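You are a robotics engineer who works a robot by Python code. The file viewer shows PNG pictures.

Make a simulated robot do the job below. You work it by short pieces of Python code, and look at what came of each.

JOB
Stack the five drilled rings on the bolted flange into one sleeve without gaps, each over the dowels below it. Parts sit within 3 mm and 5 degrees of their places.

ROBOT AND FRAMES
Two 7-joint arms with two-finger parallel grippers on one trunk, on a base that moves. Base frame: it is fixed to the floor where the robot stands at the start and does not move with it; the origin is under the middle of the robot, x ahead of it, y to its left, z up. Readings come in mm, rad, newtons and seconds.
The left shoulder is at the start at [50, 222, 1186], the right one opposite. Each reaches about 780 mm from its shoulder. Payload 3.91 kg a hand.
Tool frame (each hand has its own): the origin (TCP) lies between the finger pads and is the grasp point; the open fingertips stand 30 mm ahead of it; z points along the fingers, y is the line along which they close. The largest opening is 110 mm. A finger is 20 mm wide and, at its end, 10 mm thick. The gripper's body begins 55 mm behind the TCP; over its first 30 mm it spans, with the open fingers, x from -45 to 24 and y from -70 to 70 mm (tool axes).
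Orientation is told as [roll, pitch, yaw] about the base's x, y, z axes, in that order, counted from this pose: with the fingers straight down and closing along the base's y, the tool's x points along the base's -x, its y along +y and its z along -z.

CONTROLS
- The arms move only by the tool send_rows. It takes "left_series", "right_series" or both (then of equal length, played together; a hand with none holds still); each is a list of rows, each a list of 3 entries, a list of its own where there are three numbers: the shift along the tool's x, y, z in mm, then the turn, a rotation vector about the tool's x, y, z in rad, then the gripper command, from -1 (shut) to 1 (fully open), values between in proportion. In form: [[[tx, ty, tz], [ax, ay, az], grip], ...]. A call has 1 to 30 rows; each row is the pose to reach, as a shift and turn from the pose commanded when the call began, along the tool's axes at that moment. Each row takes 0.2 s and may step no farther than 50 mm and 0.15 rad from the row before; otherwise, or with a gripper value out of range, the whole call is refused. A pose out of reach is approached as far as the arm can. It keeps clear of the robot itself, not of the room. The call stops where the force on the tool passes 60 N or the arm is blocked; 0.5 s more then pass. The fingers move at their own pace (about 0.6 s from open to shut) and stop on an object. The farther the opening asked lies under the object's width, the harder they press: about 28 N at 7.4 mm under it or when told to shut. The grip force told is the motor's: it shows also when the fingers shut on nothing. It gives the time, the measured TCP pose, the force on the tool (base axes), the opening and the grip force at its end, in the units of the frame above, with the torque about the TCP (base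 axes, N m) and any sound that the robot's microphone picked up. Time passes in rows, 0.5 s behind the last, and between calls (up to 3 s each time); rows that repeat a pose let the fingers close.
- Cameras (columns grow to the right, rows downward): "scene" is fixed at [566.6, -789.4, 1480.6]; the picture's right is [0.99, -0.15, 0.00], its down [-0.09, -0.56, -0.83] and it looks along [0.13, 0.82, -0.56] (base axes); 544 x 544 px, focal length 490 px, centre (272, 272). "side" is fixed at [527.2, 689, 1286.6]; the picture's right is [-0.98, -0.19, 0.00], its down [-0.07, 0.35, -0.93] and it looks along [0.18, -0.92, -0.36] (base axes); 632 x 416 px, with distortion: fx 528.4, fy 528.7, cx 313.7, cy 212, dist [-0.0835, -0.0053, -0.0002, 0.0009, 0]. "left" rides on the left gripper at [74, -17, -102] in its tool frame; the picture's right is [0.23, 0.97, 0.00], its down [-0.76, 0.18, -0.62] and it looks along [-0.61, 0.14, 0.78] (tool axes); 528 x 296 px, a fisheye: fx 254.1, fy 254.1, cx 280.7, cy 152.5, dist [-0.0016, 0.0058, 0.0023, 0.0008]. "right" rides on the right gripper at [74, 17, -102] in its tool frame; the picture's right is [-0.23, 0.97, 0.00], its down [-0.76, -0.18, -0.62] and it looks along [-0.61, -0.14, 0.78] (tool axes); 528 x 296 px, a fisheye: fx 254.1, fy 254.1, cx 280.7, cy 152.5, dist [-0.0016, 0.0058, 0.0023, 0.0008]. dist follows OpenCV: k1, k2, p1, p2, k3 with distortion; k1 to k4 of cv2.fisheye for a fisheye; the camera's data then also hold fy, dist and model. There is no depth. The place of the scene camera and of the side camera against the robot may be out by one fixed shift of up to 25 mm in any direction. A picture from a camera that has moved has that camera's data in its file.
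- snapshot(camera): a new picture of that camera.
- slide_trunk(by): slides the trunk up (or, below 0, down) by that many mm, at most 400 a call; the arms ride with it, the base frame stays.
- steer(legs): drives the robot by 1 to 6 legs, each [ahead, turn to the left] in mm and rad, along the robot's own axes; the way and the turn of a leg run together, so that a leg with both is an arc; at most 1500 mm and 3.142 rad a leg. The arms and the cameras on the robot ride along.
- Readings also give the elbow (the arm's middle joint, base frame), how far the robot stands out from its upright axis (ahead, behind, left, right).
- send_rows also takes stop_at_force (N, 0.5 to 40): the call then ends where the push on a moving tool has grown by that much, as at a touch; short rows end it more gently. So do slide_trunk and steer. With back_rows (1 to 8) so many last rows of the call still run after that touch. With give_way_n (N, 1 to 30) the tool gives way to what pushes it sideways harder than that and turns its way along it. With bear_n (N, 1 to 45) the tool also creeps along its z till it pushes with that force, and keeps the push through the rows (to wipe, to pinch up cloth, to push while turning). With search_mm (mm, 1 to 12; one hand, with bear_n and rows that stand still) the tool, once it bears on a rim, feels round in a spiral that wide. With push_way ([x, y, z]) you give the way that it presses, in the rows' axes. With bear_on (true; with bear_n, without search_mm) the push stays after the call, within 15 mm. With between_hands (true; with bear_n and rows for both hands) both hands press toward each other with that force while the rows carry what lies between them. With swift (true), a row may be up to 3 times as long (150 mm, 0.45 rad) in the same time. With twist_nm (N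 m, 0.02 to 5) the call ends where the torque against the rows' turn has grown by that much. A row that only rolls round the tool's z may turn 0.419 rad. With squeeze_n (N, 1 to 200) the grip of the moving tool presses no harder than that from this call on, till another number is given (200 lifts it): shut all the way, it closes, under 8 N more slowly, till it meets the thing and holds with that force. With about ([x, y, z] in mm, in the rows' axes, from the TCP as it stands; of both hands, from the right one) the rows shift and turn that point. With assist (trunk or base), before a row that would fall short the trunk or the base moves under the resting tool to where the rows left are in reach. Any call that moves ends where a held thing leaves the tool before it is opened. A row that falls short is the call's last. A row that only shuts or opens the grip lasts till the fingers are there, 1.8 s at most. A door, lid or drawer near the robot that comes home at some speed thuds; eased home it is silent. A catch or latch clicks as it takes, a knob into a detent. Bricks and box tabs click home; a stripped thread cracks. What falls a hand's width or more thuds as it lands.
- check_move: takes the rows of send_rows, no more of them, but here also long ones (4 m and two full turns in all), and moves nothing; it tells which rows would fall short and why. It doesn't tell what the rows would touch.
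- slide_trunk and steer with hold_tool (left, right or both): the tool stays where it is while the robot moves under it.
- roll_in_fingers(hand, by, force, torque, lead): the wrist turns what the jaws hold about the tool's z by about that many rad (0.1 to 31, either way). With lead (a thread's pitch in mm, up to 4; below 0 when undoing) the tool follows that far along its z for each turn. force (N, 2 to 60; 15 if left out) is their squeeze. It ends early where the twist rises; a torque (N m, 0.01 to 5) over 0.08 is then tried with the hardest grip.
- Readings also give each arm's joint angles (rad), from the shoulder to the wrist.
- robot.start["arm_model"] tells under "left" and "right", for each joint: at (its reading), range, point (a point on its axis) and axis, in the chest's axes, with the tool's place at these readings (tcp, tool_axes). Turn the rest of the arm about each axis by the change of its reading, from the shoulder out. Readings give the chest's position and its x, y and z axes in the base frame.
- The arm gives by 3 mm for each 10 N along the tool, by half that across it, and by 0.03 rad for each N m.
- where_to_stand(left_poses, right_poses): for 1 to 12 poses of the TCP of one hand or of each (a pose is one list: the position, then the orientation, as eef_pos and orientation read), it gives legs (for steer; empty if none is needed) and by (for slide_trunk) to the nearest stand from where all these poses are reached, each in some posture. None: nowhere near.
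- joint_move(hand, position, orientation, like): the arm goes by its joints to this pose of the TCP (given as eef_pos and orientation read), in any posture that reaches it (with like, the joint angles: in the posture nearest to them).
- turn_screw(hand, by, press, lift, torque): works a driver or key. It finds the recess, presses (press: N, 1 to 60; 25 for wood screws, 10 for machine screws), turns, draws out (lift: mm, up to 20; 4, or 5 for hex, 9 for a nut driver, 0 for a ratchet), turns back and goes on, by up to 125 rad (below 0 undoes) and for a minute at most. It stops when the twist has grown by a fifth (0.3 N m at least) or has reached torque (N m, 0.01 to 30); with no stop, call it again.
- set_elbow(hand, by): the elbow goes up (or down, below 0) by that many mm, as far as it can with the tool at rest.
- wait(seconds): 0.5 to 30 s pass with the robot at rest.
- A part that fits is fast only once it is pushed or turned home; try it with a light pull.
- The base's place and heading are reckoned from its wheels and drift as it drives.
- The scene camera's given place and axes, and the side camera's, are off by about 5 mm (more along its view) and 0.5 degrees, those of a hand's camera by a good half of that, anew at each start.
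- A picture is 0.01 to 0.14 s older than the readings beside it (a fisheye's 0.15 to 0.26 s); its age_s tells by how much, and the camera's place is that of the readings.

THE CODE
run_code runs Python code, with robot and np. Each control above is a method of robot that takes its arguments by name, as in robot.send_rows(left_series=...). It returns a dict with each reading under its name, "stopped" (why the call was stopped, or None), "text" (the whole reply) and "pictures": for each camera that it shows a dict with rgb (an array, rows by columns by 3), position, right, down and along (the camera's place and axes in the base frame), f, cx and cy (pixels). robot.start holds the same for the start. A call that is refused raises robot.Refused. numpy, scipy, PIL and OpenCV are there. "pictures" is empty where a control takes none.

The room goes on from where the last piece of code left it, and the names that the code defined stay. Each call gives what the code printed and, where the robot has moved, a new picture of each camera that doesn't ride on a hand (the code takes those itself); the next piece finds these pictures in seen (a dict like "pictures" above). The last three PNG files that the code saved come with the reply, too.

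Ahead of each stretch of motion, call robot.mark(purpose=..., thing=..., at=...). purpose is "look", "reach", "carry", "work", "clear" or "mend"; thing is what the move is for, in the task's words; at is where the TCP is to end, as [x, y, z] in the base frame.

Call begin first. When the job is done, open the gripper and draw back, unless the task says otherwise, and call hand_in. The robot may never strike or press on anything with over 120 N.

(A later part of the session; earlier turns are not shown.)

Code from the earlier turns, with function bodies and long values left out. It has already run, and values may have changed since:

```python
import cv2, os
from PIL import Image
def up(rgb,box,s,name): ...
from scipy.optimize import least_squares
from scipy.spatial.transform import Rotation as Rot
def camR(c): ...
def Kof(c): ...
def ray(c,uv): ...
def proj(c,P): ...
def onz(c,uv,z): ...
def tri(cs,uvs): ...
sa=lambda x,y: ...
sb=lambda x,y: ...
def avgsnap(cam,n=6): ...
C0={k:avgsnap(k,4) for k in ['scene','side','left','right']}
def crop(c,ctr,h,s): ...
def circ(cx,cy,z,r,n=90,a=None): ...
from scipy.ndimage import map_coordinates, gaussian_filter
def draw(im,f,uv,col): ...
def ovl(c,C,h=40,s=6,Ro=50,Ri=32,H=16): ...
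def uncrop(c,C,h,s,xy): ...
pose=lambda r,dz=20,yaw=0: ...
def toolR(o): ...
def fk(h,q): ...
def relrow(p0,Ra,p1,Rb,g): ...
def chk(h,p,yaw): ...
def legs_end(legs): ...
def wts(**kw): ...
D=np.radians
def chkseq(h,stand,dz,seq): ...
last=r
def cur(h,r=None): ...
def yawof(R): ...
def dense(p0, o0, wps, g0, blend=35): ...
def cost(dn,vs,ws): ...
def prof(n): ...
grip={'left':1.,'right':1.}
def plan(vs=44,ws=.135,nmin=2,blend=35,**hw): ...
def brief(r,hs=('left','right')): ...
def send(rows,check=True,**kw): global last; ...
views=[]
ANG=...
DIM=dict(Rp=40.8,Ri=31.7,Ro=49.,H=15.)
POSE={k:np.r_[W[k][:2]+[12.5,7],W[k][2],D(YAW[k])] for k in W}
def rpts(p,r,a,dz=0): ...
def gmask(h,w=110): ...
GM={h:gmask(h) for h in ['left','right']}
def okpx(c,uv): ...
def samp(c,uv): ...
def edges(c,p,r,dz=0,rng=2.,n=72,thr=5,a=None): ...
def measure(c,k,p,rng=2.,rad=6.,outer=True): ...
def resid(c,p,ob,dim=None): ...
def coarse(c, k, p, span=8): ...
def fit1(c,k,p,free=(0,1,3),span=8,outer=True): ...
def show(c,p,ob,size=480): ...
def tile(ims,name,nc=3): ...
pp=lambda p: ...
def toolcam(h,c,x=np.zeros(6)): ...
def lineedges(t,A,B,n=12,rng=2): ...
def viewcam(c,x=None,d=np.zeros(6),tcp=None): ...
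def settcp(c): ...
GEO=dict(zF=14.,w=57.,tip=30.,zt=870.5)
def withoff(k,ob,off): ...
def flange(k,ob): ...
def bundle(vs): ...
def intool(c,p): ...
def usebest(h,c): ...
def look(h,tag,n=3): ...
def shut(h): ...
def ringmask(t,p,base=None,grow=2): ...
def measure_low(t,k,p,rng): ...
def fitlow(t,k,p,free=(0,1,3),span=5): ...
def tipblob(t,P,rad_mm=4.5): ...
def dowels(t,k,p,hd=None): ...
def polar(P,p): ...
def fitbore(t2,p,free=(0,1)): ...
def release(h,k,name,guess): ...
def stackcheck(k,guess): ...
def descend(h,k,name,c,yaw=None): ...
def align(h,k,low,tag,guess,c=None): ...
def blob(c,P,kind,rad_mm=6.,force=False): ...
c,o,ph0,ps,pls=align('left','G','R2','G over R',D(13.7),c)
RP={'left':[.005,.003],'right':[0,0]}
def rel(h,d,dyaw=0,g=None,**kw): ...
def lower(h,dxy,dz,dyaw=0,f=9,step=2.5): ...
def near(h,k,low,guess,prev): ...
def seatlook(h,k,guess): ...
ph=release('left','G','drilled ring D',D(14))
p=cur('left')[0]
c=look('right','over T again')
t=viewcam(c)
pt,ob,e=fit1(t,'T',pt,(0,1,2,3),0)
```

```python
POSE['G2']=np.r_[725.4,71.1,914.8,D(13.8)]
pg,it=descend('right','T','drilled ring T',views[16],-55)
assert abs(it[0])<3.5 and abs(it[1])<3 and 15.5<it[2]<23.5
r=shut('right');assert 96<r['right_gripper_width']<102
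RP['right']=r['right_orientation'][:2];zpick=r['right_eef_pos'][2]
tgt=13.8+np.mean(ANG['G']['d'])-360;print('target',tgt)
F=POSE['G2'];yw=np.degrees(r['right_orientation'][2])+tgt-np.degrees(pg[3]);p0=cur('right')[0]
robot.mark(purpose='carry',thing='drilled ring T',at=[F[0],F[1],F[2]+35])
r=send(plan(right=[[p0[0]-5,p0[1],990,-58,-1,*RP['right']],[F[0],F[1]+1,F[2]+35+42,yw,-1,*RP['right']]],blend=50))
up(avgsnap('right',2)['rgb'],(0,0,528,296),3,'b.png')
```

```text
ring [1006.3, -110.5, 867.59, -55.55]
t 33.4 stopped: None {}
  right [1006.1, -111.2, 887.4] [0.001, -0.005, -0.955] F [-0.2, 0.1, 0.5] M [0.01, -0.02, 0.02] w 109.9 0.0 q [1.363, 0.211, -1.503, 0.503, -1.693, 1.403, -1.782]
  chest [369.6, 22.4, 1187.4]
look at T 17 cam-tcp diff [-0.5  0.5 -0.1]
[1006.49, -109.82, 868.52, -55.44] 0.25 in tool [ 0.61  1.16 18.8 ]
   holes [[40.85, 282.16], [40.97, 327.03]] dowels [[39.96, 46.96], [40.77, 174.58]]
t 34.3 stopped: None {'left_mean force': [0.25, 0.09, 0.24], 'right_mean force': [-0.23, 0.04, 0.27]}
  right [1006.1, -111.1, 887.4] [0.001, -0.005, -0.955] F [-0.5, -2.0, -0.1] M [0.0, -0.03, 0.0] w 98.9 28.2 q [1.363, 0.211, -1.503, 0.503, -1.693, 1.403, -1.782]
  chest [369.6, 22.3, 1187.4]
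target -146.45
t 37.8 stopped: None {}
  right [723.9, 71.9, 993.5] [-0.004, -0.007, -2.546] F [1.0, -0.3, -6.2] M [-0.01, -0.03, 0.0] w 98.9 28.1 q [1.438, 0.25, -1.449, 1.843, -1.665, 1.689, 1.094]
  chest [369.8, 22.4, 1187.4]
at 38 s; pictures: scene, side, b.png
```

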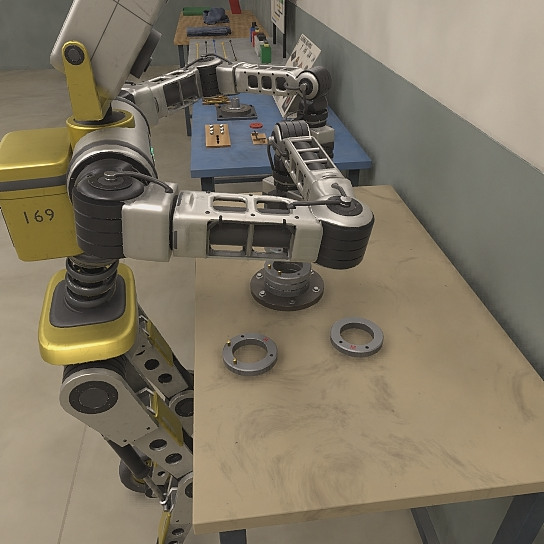

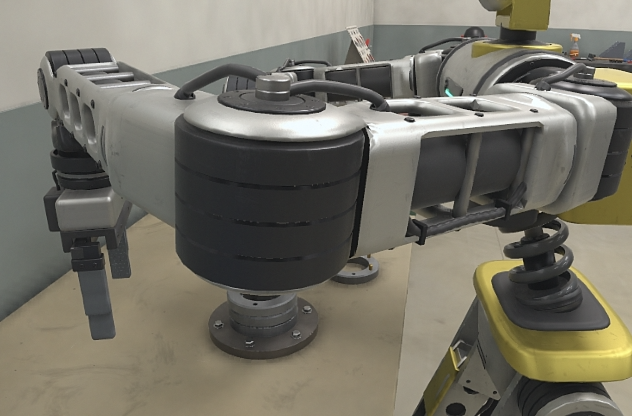

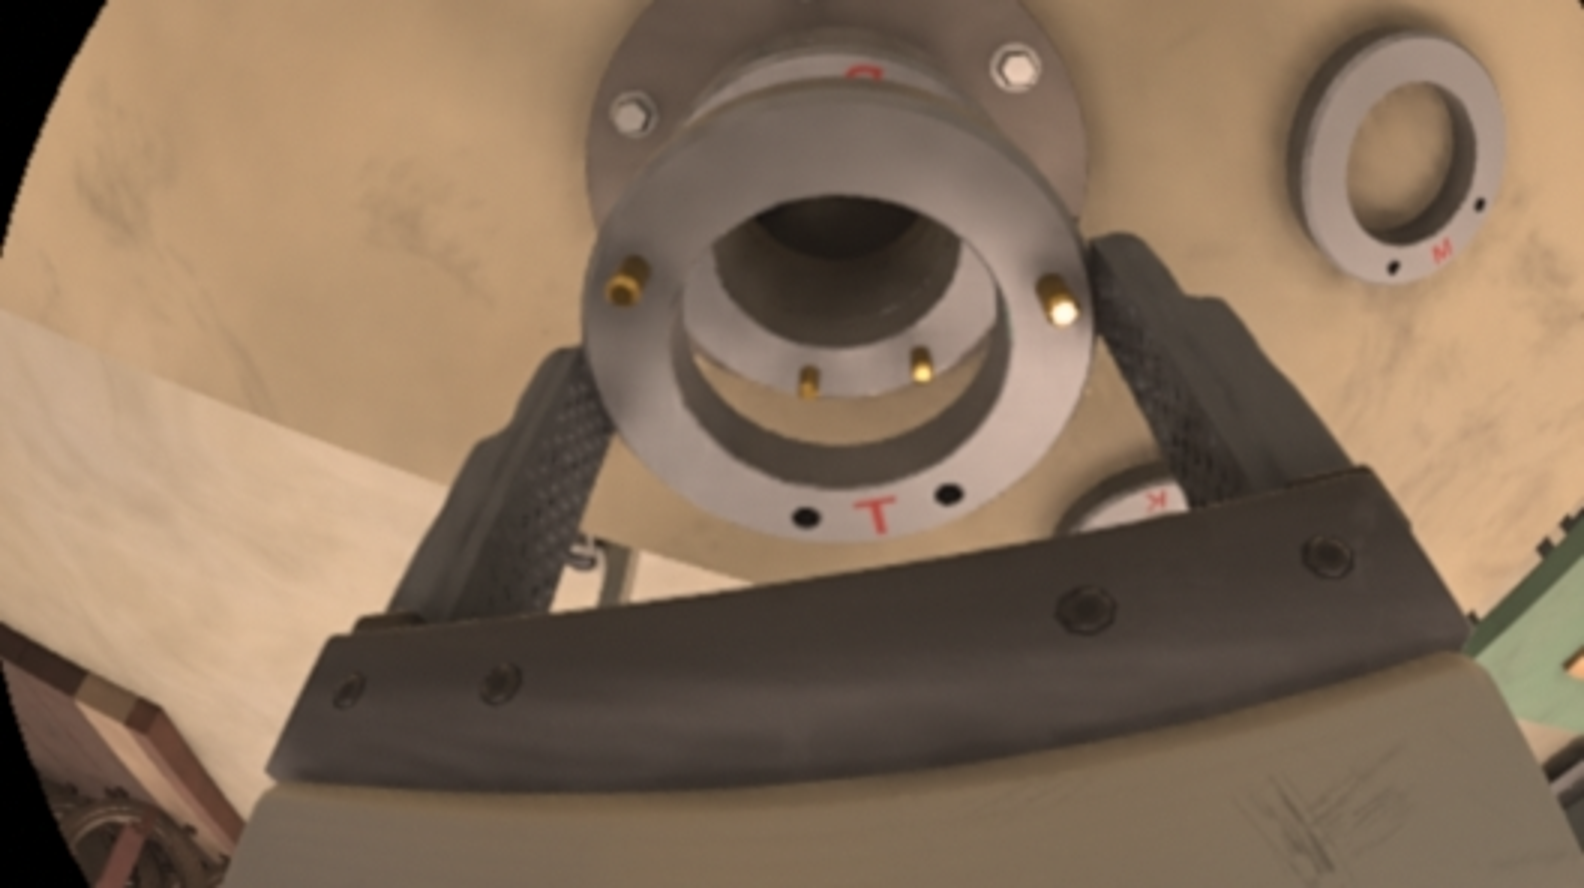

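```python
def align1(h,k,low,guess,zseat,c=None):
    c=c or look(h,k+' over '+low);t=viewcam(c);T,Rt=c['tcp2'];kl=low[0]
    ph,obh,e=fit1(t,k,np.r_[T+Rt@[0,0,18.5],guess,0,0],(0,1,2,3,4,5),3);print('held',pp(ph),round(e,2))
    ph0,obh,e=fit1(t,k,ph[:4],(0,1,2,3),0);print('held flat',pp(ph0),round(e,2),'in tool',intool(c,ph0).round(2))
    m=ringmask(t,ph,GM[h],1.5).astype(np.uint8)
    for z in (3,9):
        for uv in (proj(t,rpts(ph,DIM['Rp'],D(ANG[k]['d']),z)) if ANG[k]['d'] else []): cv2.circle(m,(int(uv[0]),int(uv[1])),9,0,-1)
    t2=dict(t);t2['mask']=m;g=POSE[low].copy();g[2]=ph0[2]-16-(T[2]-zseat)
    pf,obf,e=fitlow(t2,kl,g);print('low',pp(pf),round(e,2),'offset',pp(pf-ph0))
    pf2,obf2,e=fitlow(t2,kl,pf,(0,1,2,3),0);print('low z',pp(pf2),round(e,2),'offset',pp(pf2-ph0))
    hs=np.vstack([onz(t,q[2],ph0[2]) for q in obh if q[0]=='h']);ds=dowels(t,kl,pf);print('holes',polar(hs,ph0),'dowels',polar(ds,pf),'visible',okpx(t2,proj(t,ds)))
    print('dowel-hole',[(d-hs[np.argmin(np.linalg.norm((hs-d)[:,:2],axis=1))])[:2].round(2).tolist() for d in ds])
    im,f=crop(t,proj(t,pf[:3])[0]+[0,20],70,8);a=np.linspace(0,2*np.pi,12,endpoint=False)
    for P in rpts(pf,DIM['Rp'],D(ANG[kl]['d'])):
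        draw(im,f,proj(t,circ(*P,2.8,12)),(0,255,0));draw(im,f,proj(t,circ(P[0],P[1],P[2]+10,1.9,10)),(255,0,0))
    for ty,_,q,n in obf:
        if n is not None: draw(im,f,q,(255,255,0))
    Image.fromarray(im).save('a.png');return c,pf-ph0,ph0
align1('right','R','F',D(179),919.3,views[5]);print()
c,o,ph0=align1('right','T','G2',D(-146.5),zpick+62)
```

```text
held [723.21, 68.32, 941.1, 178.98, 0.46, 0.08] 0.2
held flat [723.2, 68.45, 941.11, 179.24] 0.21 in tool [-1.93  0.7  19.59]
low [724.51, 71.17, 882.97, 179.16] 0.25 offset [1.31, 2.73, -58.15, -0.08]
low z [725.1, 71.22, 884.45, 178.56] 0.16 offset [1.9, 2.77, -56.67, -0.68]
holes [[40.83, 129.34], [40.73, 229.14]] dowels [[41.03, 129.17], [41.26, 228.62]] visible [ True  True]
dowel-hole [[1.28, 2.95], [0.68, 2.58]]

look T over G2 18 cam-tcp diff [ 0.5  0.3 -0.1]
held [724.76, 71.49, 975.0, -147.18, 1.04, 0.23] 0.2
held flat [724.65, 71.67, 974.83, -146.79] 0.24 in tool [ 0.28  0.66 18.6 ]
low [722.87, 72.54, 914.8, 13.2] 0.14 offset [-1.78, 0.88, -60.03, 159.99]
low z [723.55, 72.81, 915.89, 13.13] 0.12 offset [-1.1, 1.14, -58.94, 159.92]
holes [[40.93, 190.59], [40.65, 235.68]] dowels [[40.41, 190.43], [40.88, 235.47]] visible [ True  True]
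dowel-hole [[-1.29, 1.08], [-2.03, 0.77]]
at 38 s; pictures: a.png
```

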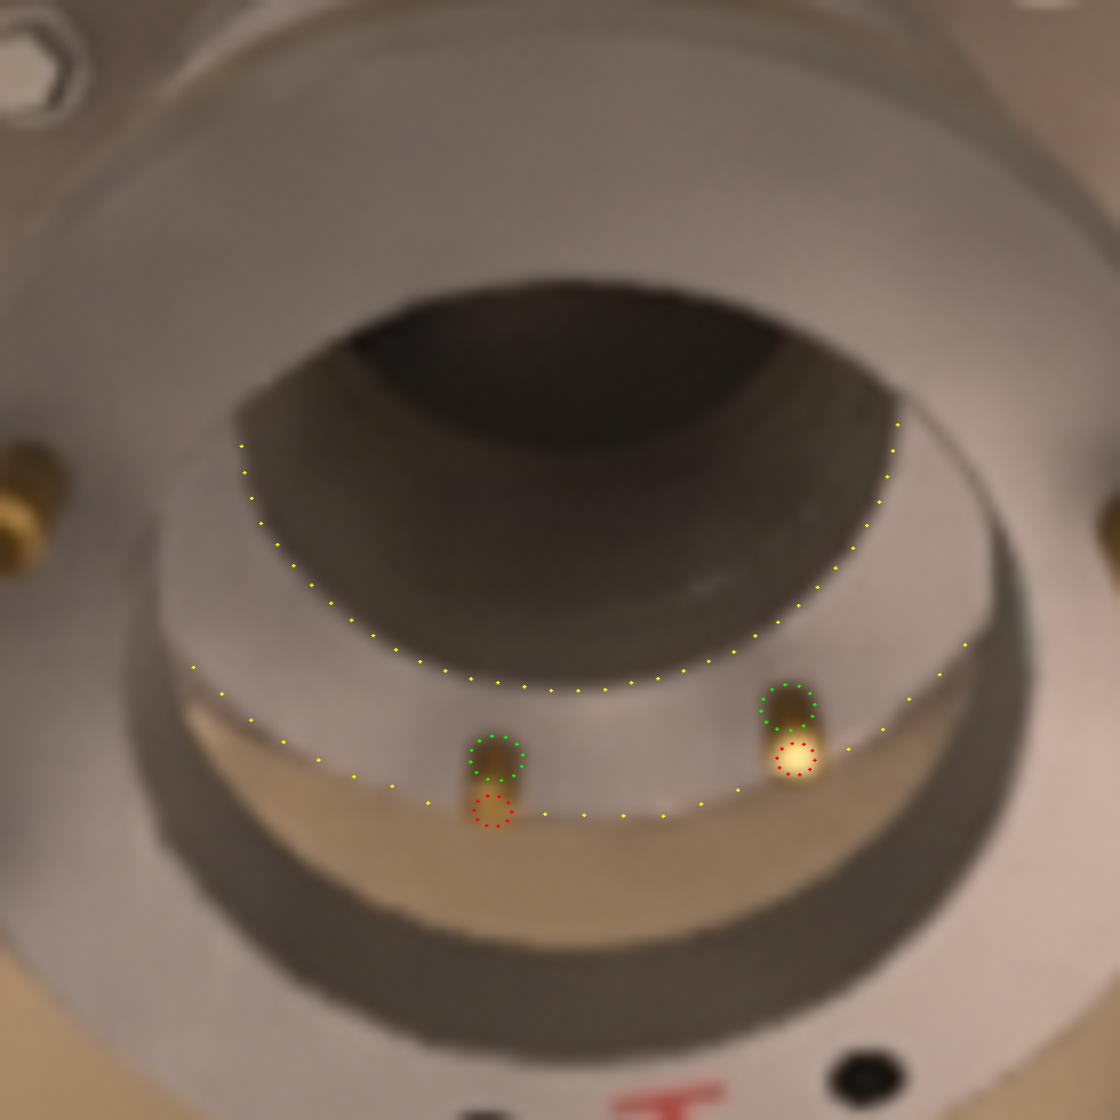

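```python
def near1(h,k,guess,prev):
    c0,o0,ph00=prev
    c=look(h,k+' near');t=viewcam(c);T,Rt=c['tcp2']
    ph,obh,e=fit1(t,k,np.r_[T+Rt@intool(c0,ph00),guess,0,0],(0,1,2,3,4,5),2);print('held',pp(ph),round(e,2))
    ph0,obh,e=fit1(t,k,ph[:4],(0,1,2,3),0);print('held flat',pp(ph0),'by readings offset',pp(o0-(ph0-ph00)))
    t2=dict(t);t2['mask']=ringmask(t,ph,GM[h],1.5);pl,obl,e=fitbore(t2,ph00+o0);print('bore offset',(pl-ph0)[:3].round(2),round(e,2))
    u=t['position'][:2]-pl[:2];u/=np.linalg.norm(u);n1=np.array([-u[1],u[0]]);a=(o0-(ph0-ph00))[:2];b=(pl-ph0)[:2]
    print('u',u.round(2),'along: readings %.2f bore %.2f; across: readings %.2f bore %.2f'%(a@u,b@u,a@n1,b@n1))
    tile([show(t,pl,obl,700),show(t,pl,[],700)],'a.png');return u*(.7*a@u+.3*b@u)+n1*(b@n1)
o[:3]=[-1.35,1.03,-59.4]
send(rel('right',[-1.35,1.0,-30],-0.3,vs=14))
x=near1('right','T',D(-147),(c,o,ph0));print(x)
```

```text
t 39.0 stopped: None {}
  right [723.5, 74.2, 961.3] [-0.002, -0.007, -2.551] F [0.0, -0.2, -5.9] M [0.02, -0.01, 0.02] w 98.9 28.4 q [1.389, 0.246, -1.499, 1.831, -1.728, 1.644, 1.094]
  chest [369.9, 22.3, 1187.4]
look T near 19 cam-tcp diff [ 0.7 -1.5  1.7]
held [724.26, 72.89, 943.3, -147.29, 0.58, 0.42] 0.19
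held flat [724.32, 73.03, 943.48, -147.07] by readings offset [-1.02, -0.33, -28.05, 160.27]
bore offset [  2.68  -1.37 -28.05] 0.29
u [0.93 0.37] along: readings -1.07 bore 1.97; across: readings 0.08 bore -2.27
[ 0.70204232 -2.16276484]
at 39 s; pictures: scene, side, a.png
```

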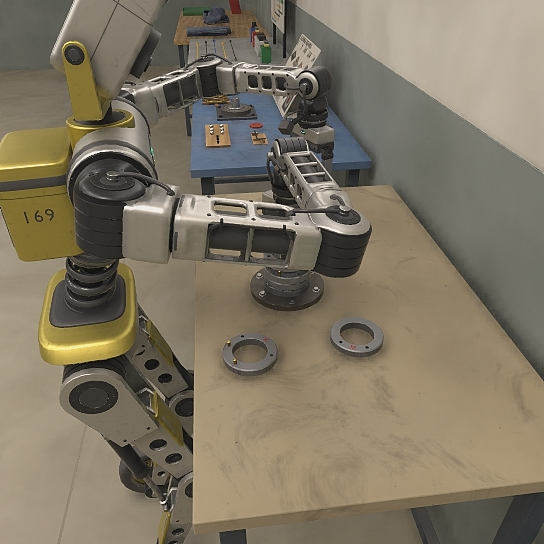

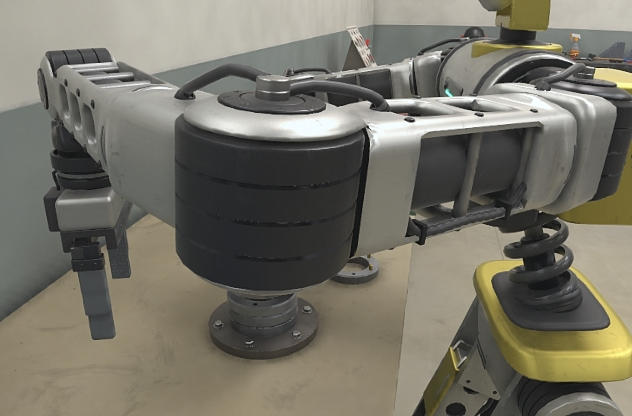

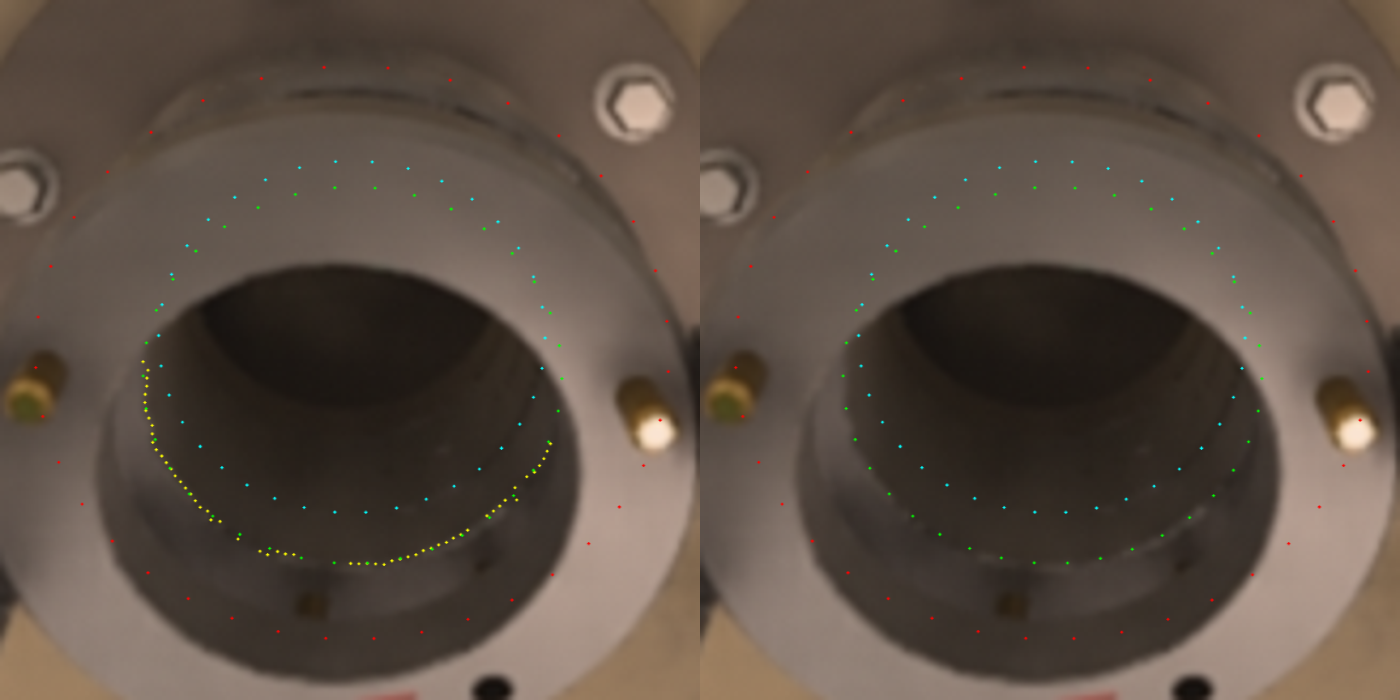

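```python
def track(c0,c1,held0,held1,k,rings):
    t0=viewcam(c0);t1=viewcam(c1);h=c0['hand'];zt=GEO['zt']-16;F=POSE['F']
    def free(t,p,low):
        m=GM[h].copy();a=np.linspace(0,6.28,60)
        cv2.fillConvexPoly(m,cv2.convexHull(proj(t,np.vstack([rpts(p,57,a,3),rpts(p,54,a,-16),circ(F[0],F[1],zt+14,54)])).round().astype(np.int32)),0)
        m=cv2.erode(m,np.ones((3,3),np.uint8));m[:,:40]=0;d=dict(t);d['mask']=m;return d
    a0=free(t0,held0,0);a1=free(t1,held1,0)
    def hp(c): g=np.log(c['rgb'].astype(float).mean(2)+10);return gaussian_filter(g,.8)-gaussian_filter(g,4)
    I0,I1=hp(c0),hp(c1);pats=[]
    def grid(P,r,st):
        g=np.arange(-r,r+.01,st);xx,yy=np.meshgrid(g,g);m=np.hypot(xx,yy)<=r;return np.array(P)+np.c_[xx[m],yy[m],0*xx[m]]
    for P in BOLTS: pats.append(('bolt',grid(P,9,.7)))
    for x in np.arange(560,1100,50):
        for y in np.arange(-380,500,50):
            if np.hypot(x-F[0],y-F[1])>135 and np.hypot(x-F[0],y-F[1])<400 and all(np.hypot(x-POSE[r][0],y-POSE[r][1])>100 for r in rings): pats.append(('table',grid([x,y,zt],28,1.4)))
    ob=[]
    for nm,G in pats:
        u0=proj(t0,G);u1=proj(t1,G);ok=okpx(a0,u0)&okpx(a1,u1)
        if ok.mean()<(.7 if nm=='bolt' else .99): continue
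        v0=map_coordinates(I0,u0[ok].T[::-1],order=1);v0-=v0.mean();sd0=v0.std();v0/=sd0
        def f(d): v=map_coordinates(I1,(u1[ok]+d).T[::-1],order=1);return (v-v.mean())/v.std()-v0
        s=least_squares(f,[0.01,0.01],diff_step=None);ncc=1-np.mean(s.fun**2)/2
        if ncc>.85 and np.abs(s.x).max()<4: ob.append((nm,G.mean(0),proj(t1,G.mean(0))[0]+s.x));print('  ',nm,G.mean(0).round(),s.x.round(2),round(ncc,2))
    ro=[]
    for r in rings:
        try:
            p,o0,e=fit1(a0,r,POSE[r],span=4);p1,o1,e1=fit1(a1,r,p,span=3)
            if min(len(o0[0][1]),len(o1[0][1]))>30: ro.append((p,o1));print('  ring',r,(p1-p).round(2),round(e,2),round(e1,2))
        except Exception as ex: pass
    def f(d):
        t=viewcam(c1,d=d);return np.r_[np.concatenate([(proj(t,P)[0]-uv)/(.25 if nm=='bolt' else .3) for nm,P,uv in ob]),np.concatenate([np.zeros(0)]+[resid(t,p,o)/.6 for p,o in ro]),d[:3]/.8,d[3:]/.0015]
    s=least_squares(f,np.zeros(6),x_scale=[1,1,1,.002,.002,.002],loss='soft_l1');d=s.x
    corr=d[:3]+np.cross(d[3:],held1[:3]-[0,0,16]-c1['tcp2'][0]);print('pose correction',pp(d),'ring',corr.round(2),'rms',np.sqrt(np.mean(s.fun**2)).round(2));return np.r_[corr,d[5]]
cs=[viewcam(C0[k],d=C0[k]['d']) for k in('scene','side')]
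B=np.array([tri(cs,[sa(*a),sb(*b)])[0] for a,b in [((246,199),(944,550)),((262,288),(987,453)),((502,179),(634,512))]]);print(B.round(1),polar(B,POSE['F']))
pol=np.array(polar(B,POSE['F']));a0=np.mean(pol[:,1]%60);BOLTS=circ(*POSE['F'][:2],B[:,2].mean()-2,pol[:,0].mean(),a=D(a0+60*np.arange(6)))
c1=views[-1];T,Rt=c1['tcp2'];ph1,_,_=fit1(viewcam(c1),'T',np.r_[T+Rt@intool(c,ph0),D(-147)],(0,1,2,3),0)
cor=track(c,c1,ph0,ph1,'T','MK');print('offset now',pp(o-(ph1+cor-ph0)))
```

```text
[[668.8 105.2 872.7]
 [667.6  39.8 872.2]
 [782.1 103.5 872.6]] [[65.47, 149.01], [65.54, 208.91], [65.53, 29.27]]
   bolt [781.  38. 870.] [ 1.94 -2.09] 0.97
   table [560. 270. 853.] [2.58 0.28] 0.99
   table [560. 320. 853.] [2.66 0.67] 0.97
   table [610. 320. 853.] [2.46 0.85] 0.93
   table [660. 220. 853.] [ 2.69 -0.12] 0.95
   table [ 760. -280.  853.] [ 1.8 -3.2] 0.98
   table [ 760. -230.  853.] [ 1.82 -3.29] 0.97
  ring M [3.37 1.56 0.   0.01] 0.16 0.18
pose correction [-1.6, 1.7, 1.68, -0.03, -0.01, -0.63] ring [-1.59  1.67  1.68] rms 0.78
offset now [0.57, -2.0, -29.73, 160.9]
at 39 s; pictures: none, as the robot has not moved
```

```python
def nudge(h,d,dyaw):
    p,R=cur(h);return send({h+'_series':[relrow(p,R,p+np.array(d)*s,Rot.from_euler('z',D(dyaw)*s).as_matrix()@R,grip[h]) for s in (.6,1)]})
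def near2(h,k,guess,prev,rings):
    c0,o0,ph00=prev;c1=look(h,k+' near');t=viewcam(c1);T,Rt=c1['tcp2']
    ph1,_,_=fit1(t,k,np.r_[T+Rt@intool(c0,ph00),guess],(0,1,2,3),0)
    cor=track(c0,c1,ph00,ph1,k,rings);on=o0-(ph1+cor-ph00);print('OFFSET now',pp(on))
    t2=dict(t);t2['mask']=ringmask(t,ph1,GM[h],1.5);pl,obl,e=fitbore(t2,ph1+on);print('bore offset',(pl-ph1)[:3].round(2),round(e,2))
    pl=ph1+on;im,f=crop(t,proj(t,pl[:3])[0]+[0,20],70,7);im=(255*np.clip(im/170,0,1)**.7).astype(np.uint8)
    for P in rpts(np.r_[ph1[:2],pl[2],ph1[3]],DIM['Rp'],D(ANG[k]['h'])): draw(im,f,proj(t,circ(*P,2.8,12)),(0,255,0))
    draw(im,f,proj(t,circ(*ph1[:2],pl[2],DIM['Ri'],40)),(255,0,0));Image.fromarray(im).save('a.png');return on
nudge('right',[.7,-1.9,-1.5],.6)
on=near2('right','T',D(-146.5),(c,o,ph0),'MK')
```

```text
t 39.7 stopped: None {}
  right [724.1, 72.3, 960.8] [-0.002, -0.006, -2.542] F [-0.7, -0.6, -5.5] M [-0.01, 0.02, 0.01] w 98.9 28.0 q [1.388, 0.251, -1.501, 1.834, -1.73, 1.641, 1.084]
  chest [369.9, 22.4, 1187.4]
look T near 20 cam-tcp diff [-0.1 -0.5  0.9]
   bolt [781.  38. 870.] [ 2.07 -2.46] 0.97
   table [560. 270. 853.] [2.17 0.36] 0.98
   table [560. 320. 853.] [2.26 0.78] 0.97
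   table [610. 320. 853.] [2.23 1.19] 0.89
   table [660. 220. 853.] [ 2.29 -0.12] 0.97
   table [ 760. -280.  853.] [ 2.19 -3.17] 0.98
   table [ 760. -230.  853.] [ 2.08 -3.27] 0.97
  ring M [3.77 1.15 0.   0.02] 0.16 0.18
pose correction [-1.92, 1.51, 1.1, -0.03, -0.01, -0.65] ring [-1.92  1.49  1.1 ] rms 0.81
OFFSET now [0.68, -0.44, -28.29, 160.44]
bore offset [  0.74  -0.95 -28.29] 0.34
at 40 s; pictures: scene, side, a.png
```

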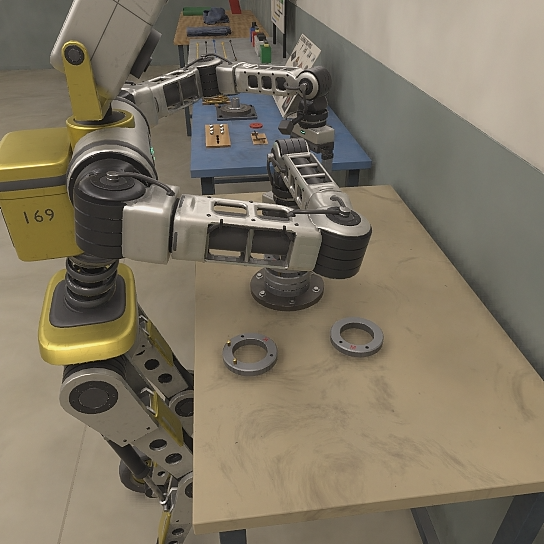

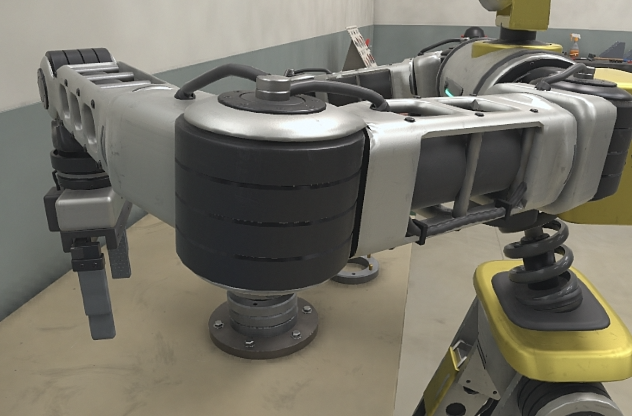

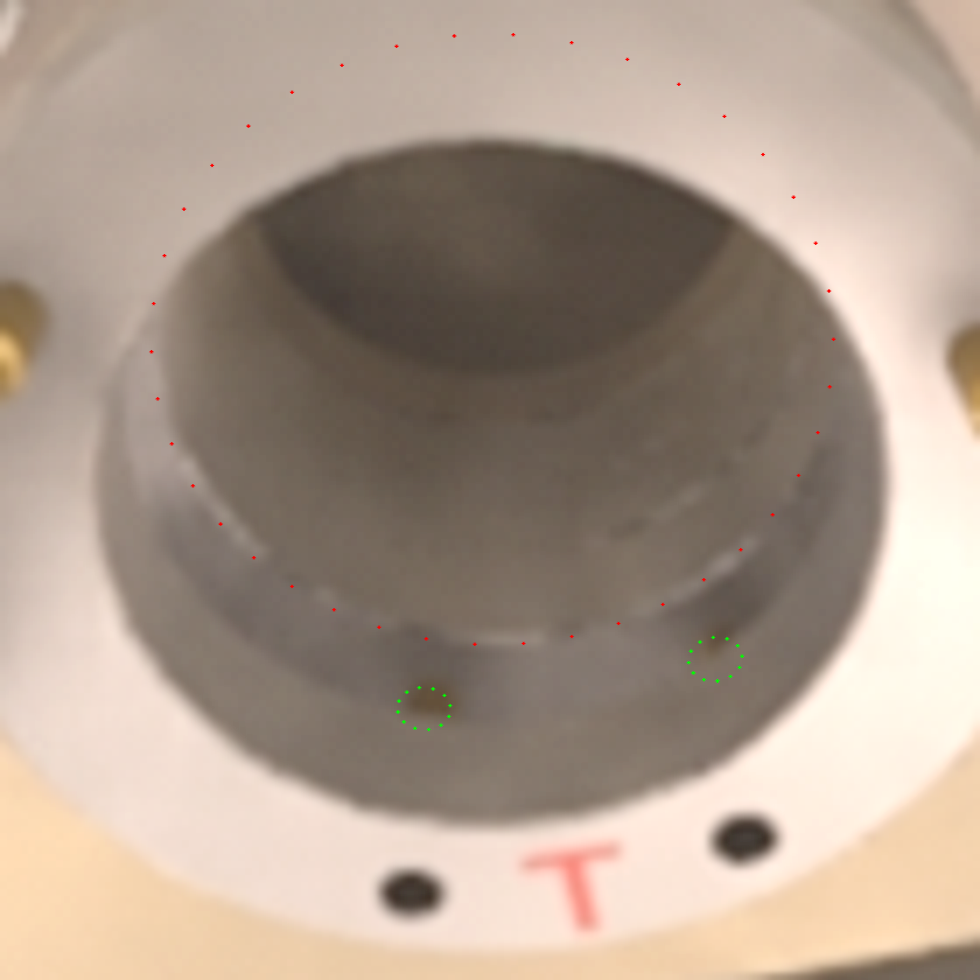

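```python
r=lower('right',[.6,-.5],15.5,.2,f=8)
seatlook('right','T',D(-146.5));print('expected z',zpick+62)
```

```text
t 41.6 stopped: stopped in row 7 (right hand): the force on the tool changed by as much as was asked; the commanded pose now lies on the row's line, as far along as the tool got {}
  right [725.4, 71.3, 956.0] [-0.004, -0.006, -2.533] F [0.3, 0.9, -4.4] M [-0.01, 0.05, -0.04] w 98.9 28.5 q [1.377, 0.255, -1.51, 1.829, -1.74, 1.63, 1.066]
  chest [369.8, 22.4, 1187.2]
sank [-1.3  0.8  5.3]
look T down 21 cam-tcp diff [0.2 1.1 0.3]
[726.44, 71.59, 937.89, -146.3, -2.61, 5.11] 0.19 [ 0.8  0.8 18.2]
expected z 949.4
at 42 s; pictures: scene, side, a.png
```

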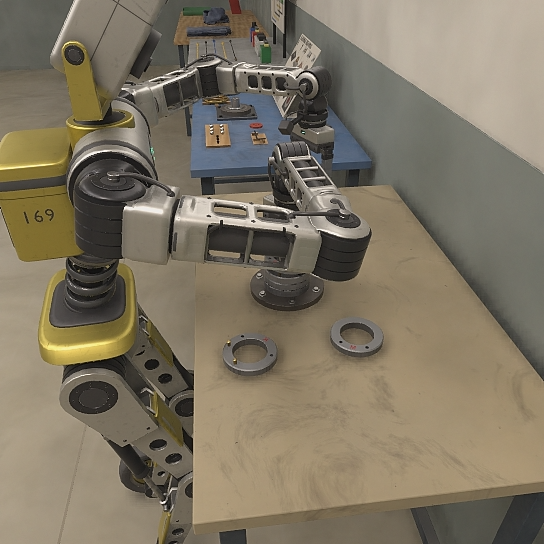

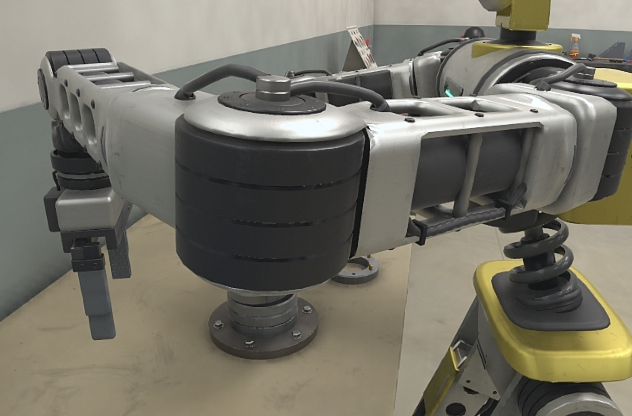

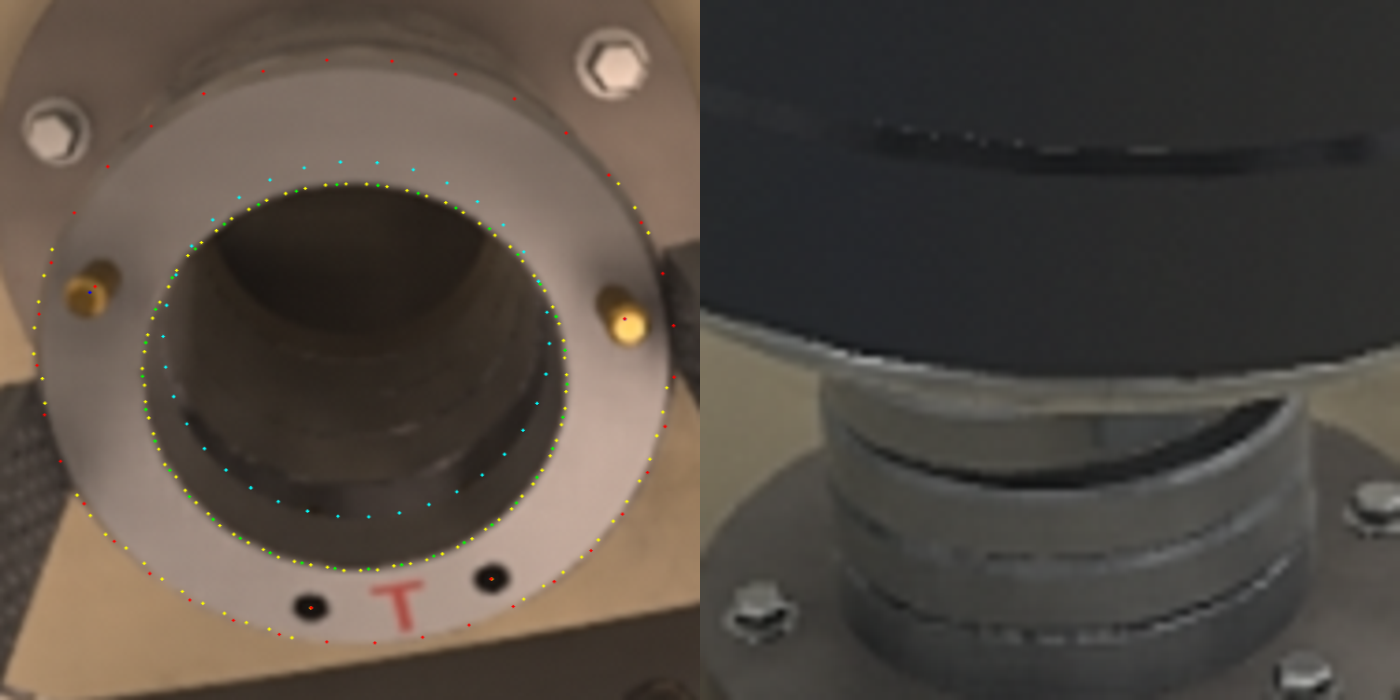

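```python
c21=views[21];t=viewcam(c21);T,Rt=c21['tcp2'];ph21,obh,e=fit1(t,'T',np.r_[726.44,71.59,937.89,D([-146.3,-2.6,5.1])],(0,1,2,3,4,5),0)
cor=track(c,c21,ph0,ph21,'T','MK');bot=rpts(ph21,0,[0],-16)[0]+cor[:3];low=ph0+o;print('bottom centre offset',(low[:3]-bot).round(2),'yaw',np.degrees(low[3]-ph21[3]-cor[3]))
robot.mark(purpose='mend',thing='drilled ring T (free the side view of the stack)',at=list(map(float,cur('left')[0])))
r=robot.set_elbow(hand='left',by=45);last=r;brief(r);print(r['left_elbow'])
sd=avgsnap('side',4);ts=viewcam(sd,d=C0['side']['d']);Image.fromarray(crop(ts,proj(ts,[725,71,920])[0],50,11)[0]).save('a.png')
```

```text
bolt [781.  38. 870.] [ 1.48 -2.66] 0.96
   table [560. 270. 853.] [1.01 0.81] 0.98
   table [560. 320. 853.] [1.06 1.27] 0.97
   table [660. 220. 853.] [0.67 0.36] 0.96
   table [ 760. -280.  853.] [ 2.68 -2.92] 0.99
   table [ 760. -230.  853.] [ 2.58 -2.9 ] 0.97
  ring M [4.14 0.3  0.   0.01] 0.16 0.18
pose correction [-2.01, 0.53, -0.5, -0.04, 0.01, -0.65] ring [-2.02  0.5  -0.5 ] rms 0.77
bottom centre offset [ 0.27  1.33 -6.08] yaw 160.1337297672862
t 42.7 stopped: None {}
  left [813.0, 291.3, 1036.4] [0.0, -0.002, 0.389] F [-0.4, 0.2, 0.1] M [0.03, 0.01, -0.04] w 110.3 0.1 q [1.869, 0.791, -1.854, 1.679, -1.375, 1.48, -2.012]
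  right [725.5, 71.1, 956.0] [-0.007, -0.007, -2.537] F [0.7, 2.5, -3.1] M [0.02, 0.09, -0.06] w 98.9 28.4 q [1.375, 0.257, -1.51, 1.829, -1.742, 1.628, 1.066]
  chest [371.3, 23.6, 1187.0]
[587.0, 468.8, 1248.6]
at 43 s; pictures: scene, side, a.png
```

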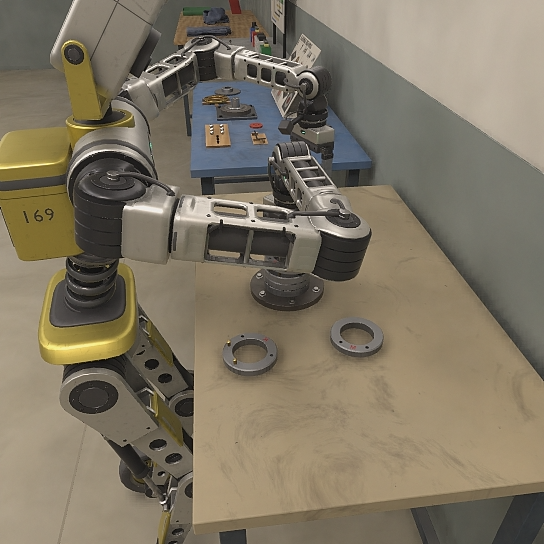

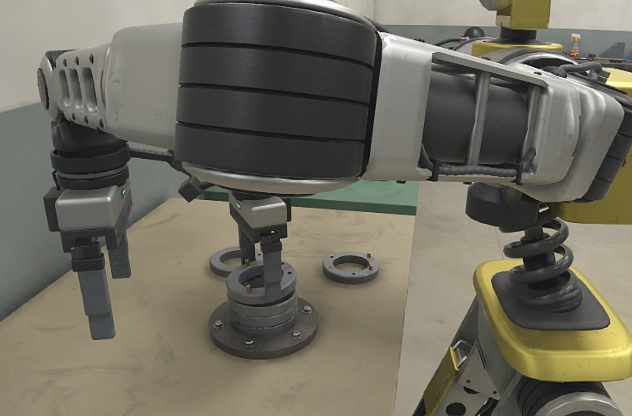

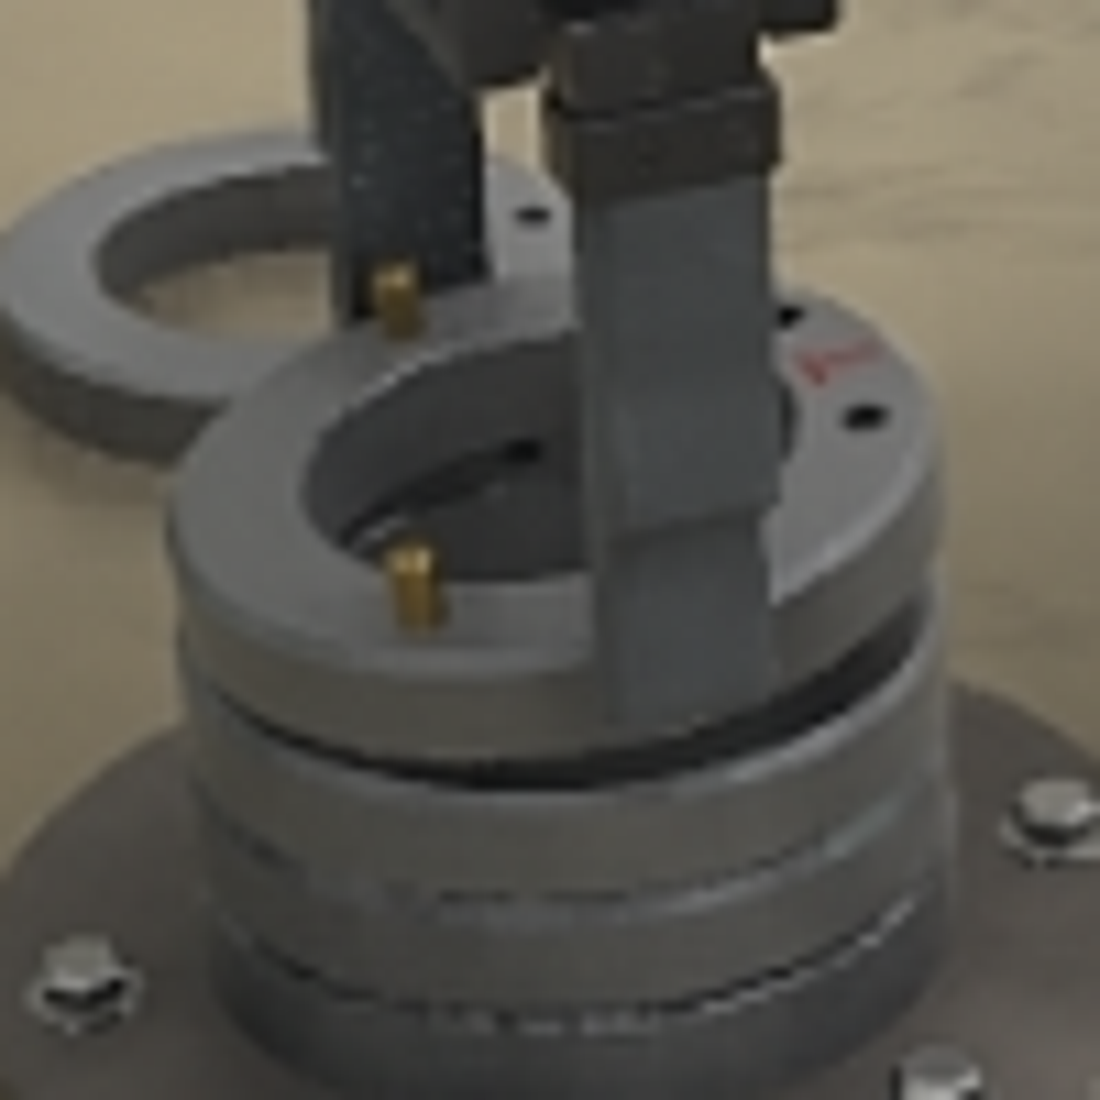

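```python
def sidemask(ts,T,Rt):
    m=np.ones((416,632),np.uint8);sy=1 if Rt[1,1]>0 else -1
    box=np.array([[x,sy*y,z] for x in(-13,13) for y in(49,66) for z in(-60,33)])@Rt.T+T;cv2.fillConvexPoly(m,cv2.convexHull(proj(ts,box).round().astype(np.int32)),0);return m
def state(h,k,low,guess,prev,rings):
    c0,o0,ph00=prev;c1=look(h,k+' state');t=viewcam(c1);T,Rt=c1['tcp2']
    ph,obh,e=fit1(t,k,np.r_[T+Rt@intool(c0,ph00),guess],(0,1,2,3,4,5),2);print('held',pp(ph),round(e,2))
    cor=track(c0,c1,ph00,ph,k,rings);bot=rpts(ph,0,[0],-16)[0]+cor[:3];lo=ph00+o0;off=lo[:3]-bot;print('HAND bottom offset',off.round(2),'yaw',np.degrees(lo[3]-ph[3]-cor[3]).round(2))
    sd=avgsnap('side',4);ts=viewcam(sd,d=C0['side']['d']);ts['mask']=sidemask(ts,T,Rt);L=POSE[low]
    ps,obs_,e=fit1(ts,k,np.r_[L[:2],L[2]+16-off[2],ph[3:]],(0,1,3),3);u=ts['position'][:2]-L[:2];u/=np.linalg.norm(u);n2=np.array([u[1],-u[0]]);so=L[:3]-rpts(ps,0,[0],-16)[0]
    print('SIDE',pp(ps),round(e,2),'bottom offset',so.round(2),'n2',n2.round(2),'across: side %.2f hand %.2f'%(so[:2]@n2,off[:2]@n2))
    tile([show(t,ph,obh,700),show(ts,ps,obs_,700)],'a.png');return off,so
off,so=state('right','T','G2',D([-146.3,-2.6,5.1]),(c,o,ph0),'MK')
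```

```text
look T state 22 cam-tcp diff [0.2 1.1 0.3]
held [726.55, 71.47, 937.97, -146.35, -2.69, 5.05] 0.2
   bolt [781.  38. 870.] [ 1.49 -2.53] 0.96
   table [560. 270. 853.] [0.98 0.98] 0.97
   table [560. 320. 853.] [0.87 1.25] 0.97
   table [660. 220. 853.] [0.61 0.35] 0.95
   table [ 760. -280.  853.] [ 2.49 -2.71] 0.98
   table [ 760. -230.  853.] [ 2.41 -2.73] 0.97
  ring M [3.81 0.54 0.   0.01] 0.16 0.18
pose correction [-1.93, 0.55, -0.44, -0.05, -0.03, -0.61] ring [-1.92  0.5  -0.44] rms 0.74
HAND bottom offset [ 0.08  1.47 -6.18] yaw 160.15
SIDE [725.93, 72.67, 936.98, -143.93, -2.69, 5.05] 0.18 bottom offset [ 0.88 -0.82 -6.26] n2 [0.95 0.3 ] across: side 0.59 hand 0.52
at 43 s; pictures: a.png
```

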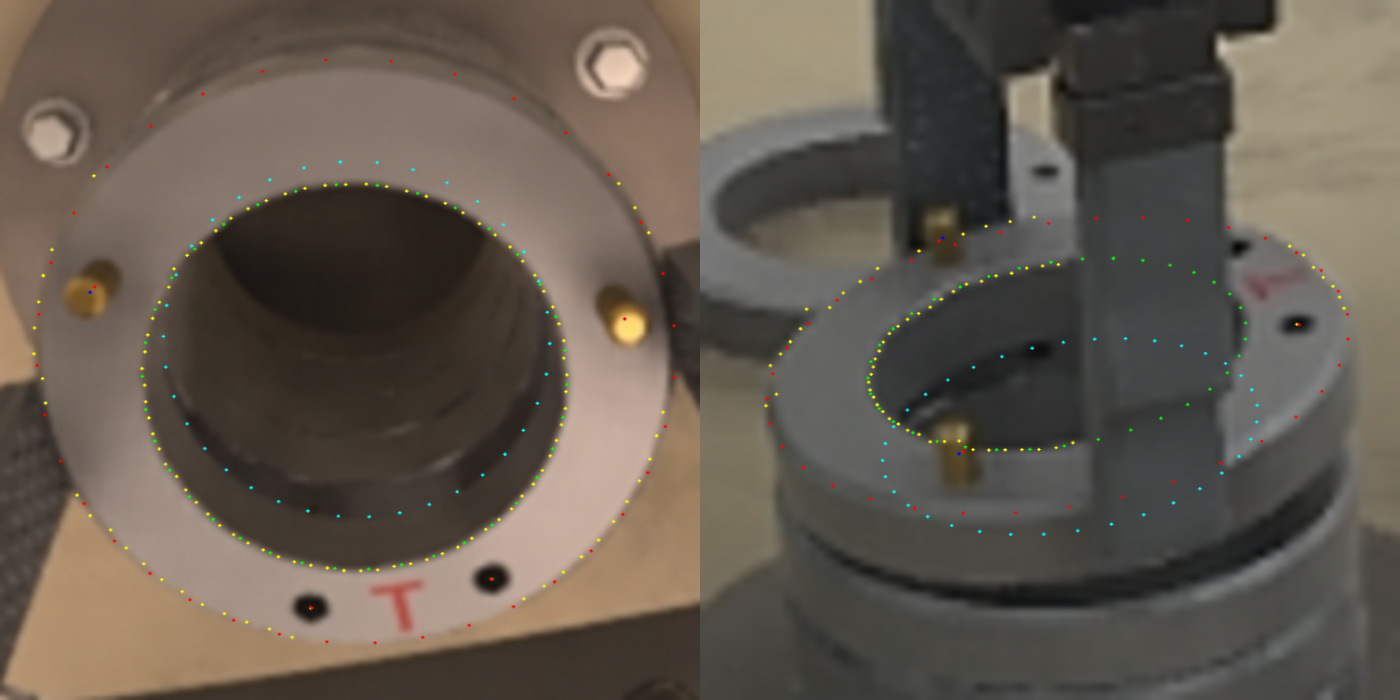

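```python
p,R=cur('right');robot.mark(purpose='mend',thing='drilled ring T',at=[p[0]-.5,p[1]+1.3,zpick+62])
rows=[relrow(p,R,p+np.array(d),R,-1) for d in [(0.1,1.3,0.2),(0.1,1.7,-.3),(0.05,1.7,-1.5),(-.2,1.55,-3.5),(-.4,1.4,-5.5),(-.6,1.3,-7.5),(-.6,1.3,-9.5)]]
r=send({'right_series':rows},stop_at_force=12)
seatlook('right','T',D(-146.5));print('expected z',zpick+62)
```

```text
t 44.3 stopped: None {}
  right [724.1, 71.8, 950.9] [0.001, -0.005, -2.534] F [1.2, -1.9, 4.3] M [0.27, 0.23, 0.0] w 98.9 28.2 q [1.368, 0.251, -1.52, 1.829, -1.758, 1.621, 1.07]
  chest [370.1, 21.8, 1187.7]
look T down 23 cam-tcp diff [ 0.7 -0.3 -0.3]
[725.2, 71.28, 931.87, -146.07, 0.45, -0.05] 0.18 [ 0.5  0.7 18.9]
expected z 949.4
at 44 s; pictures: scene, side, a.png
```

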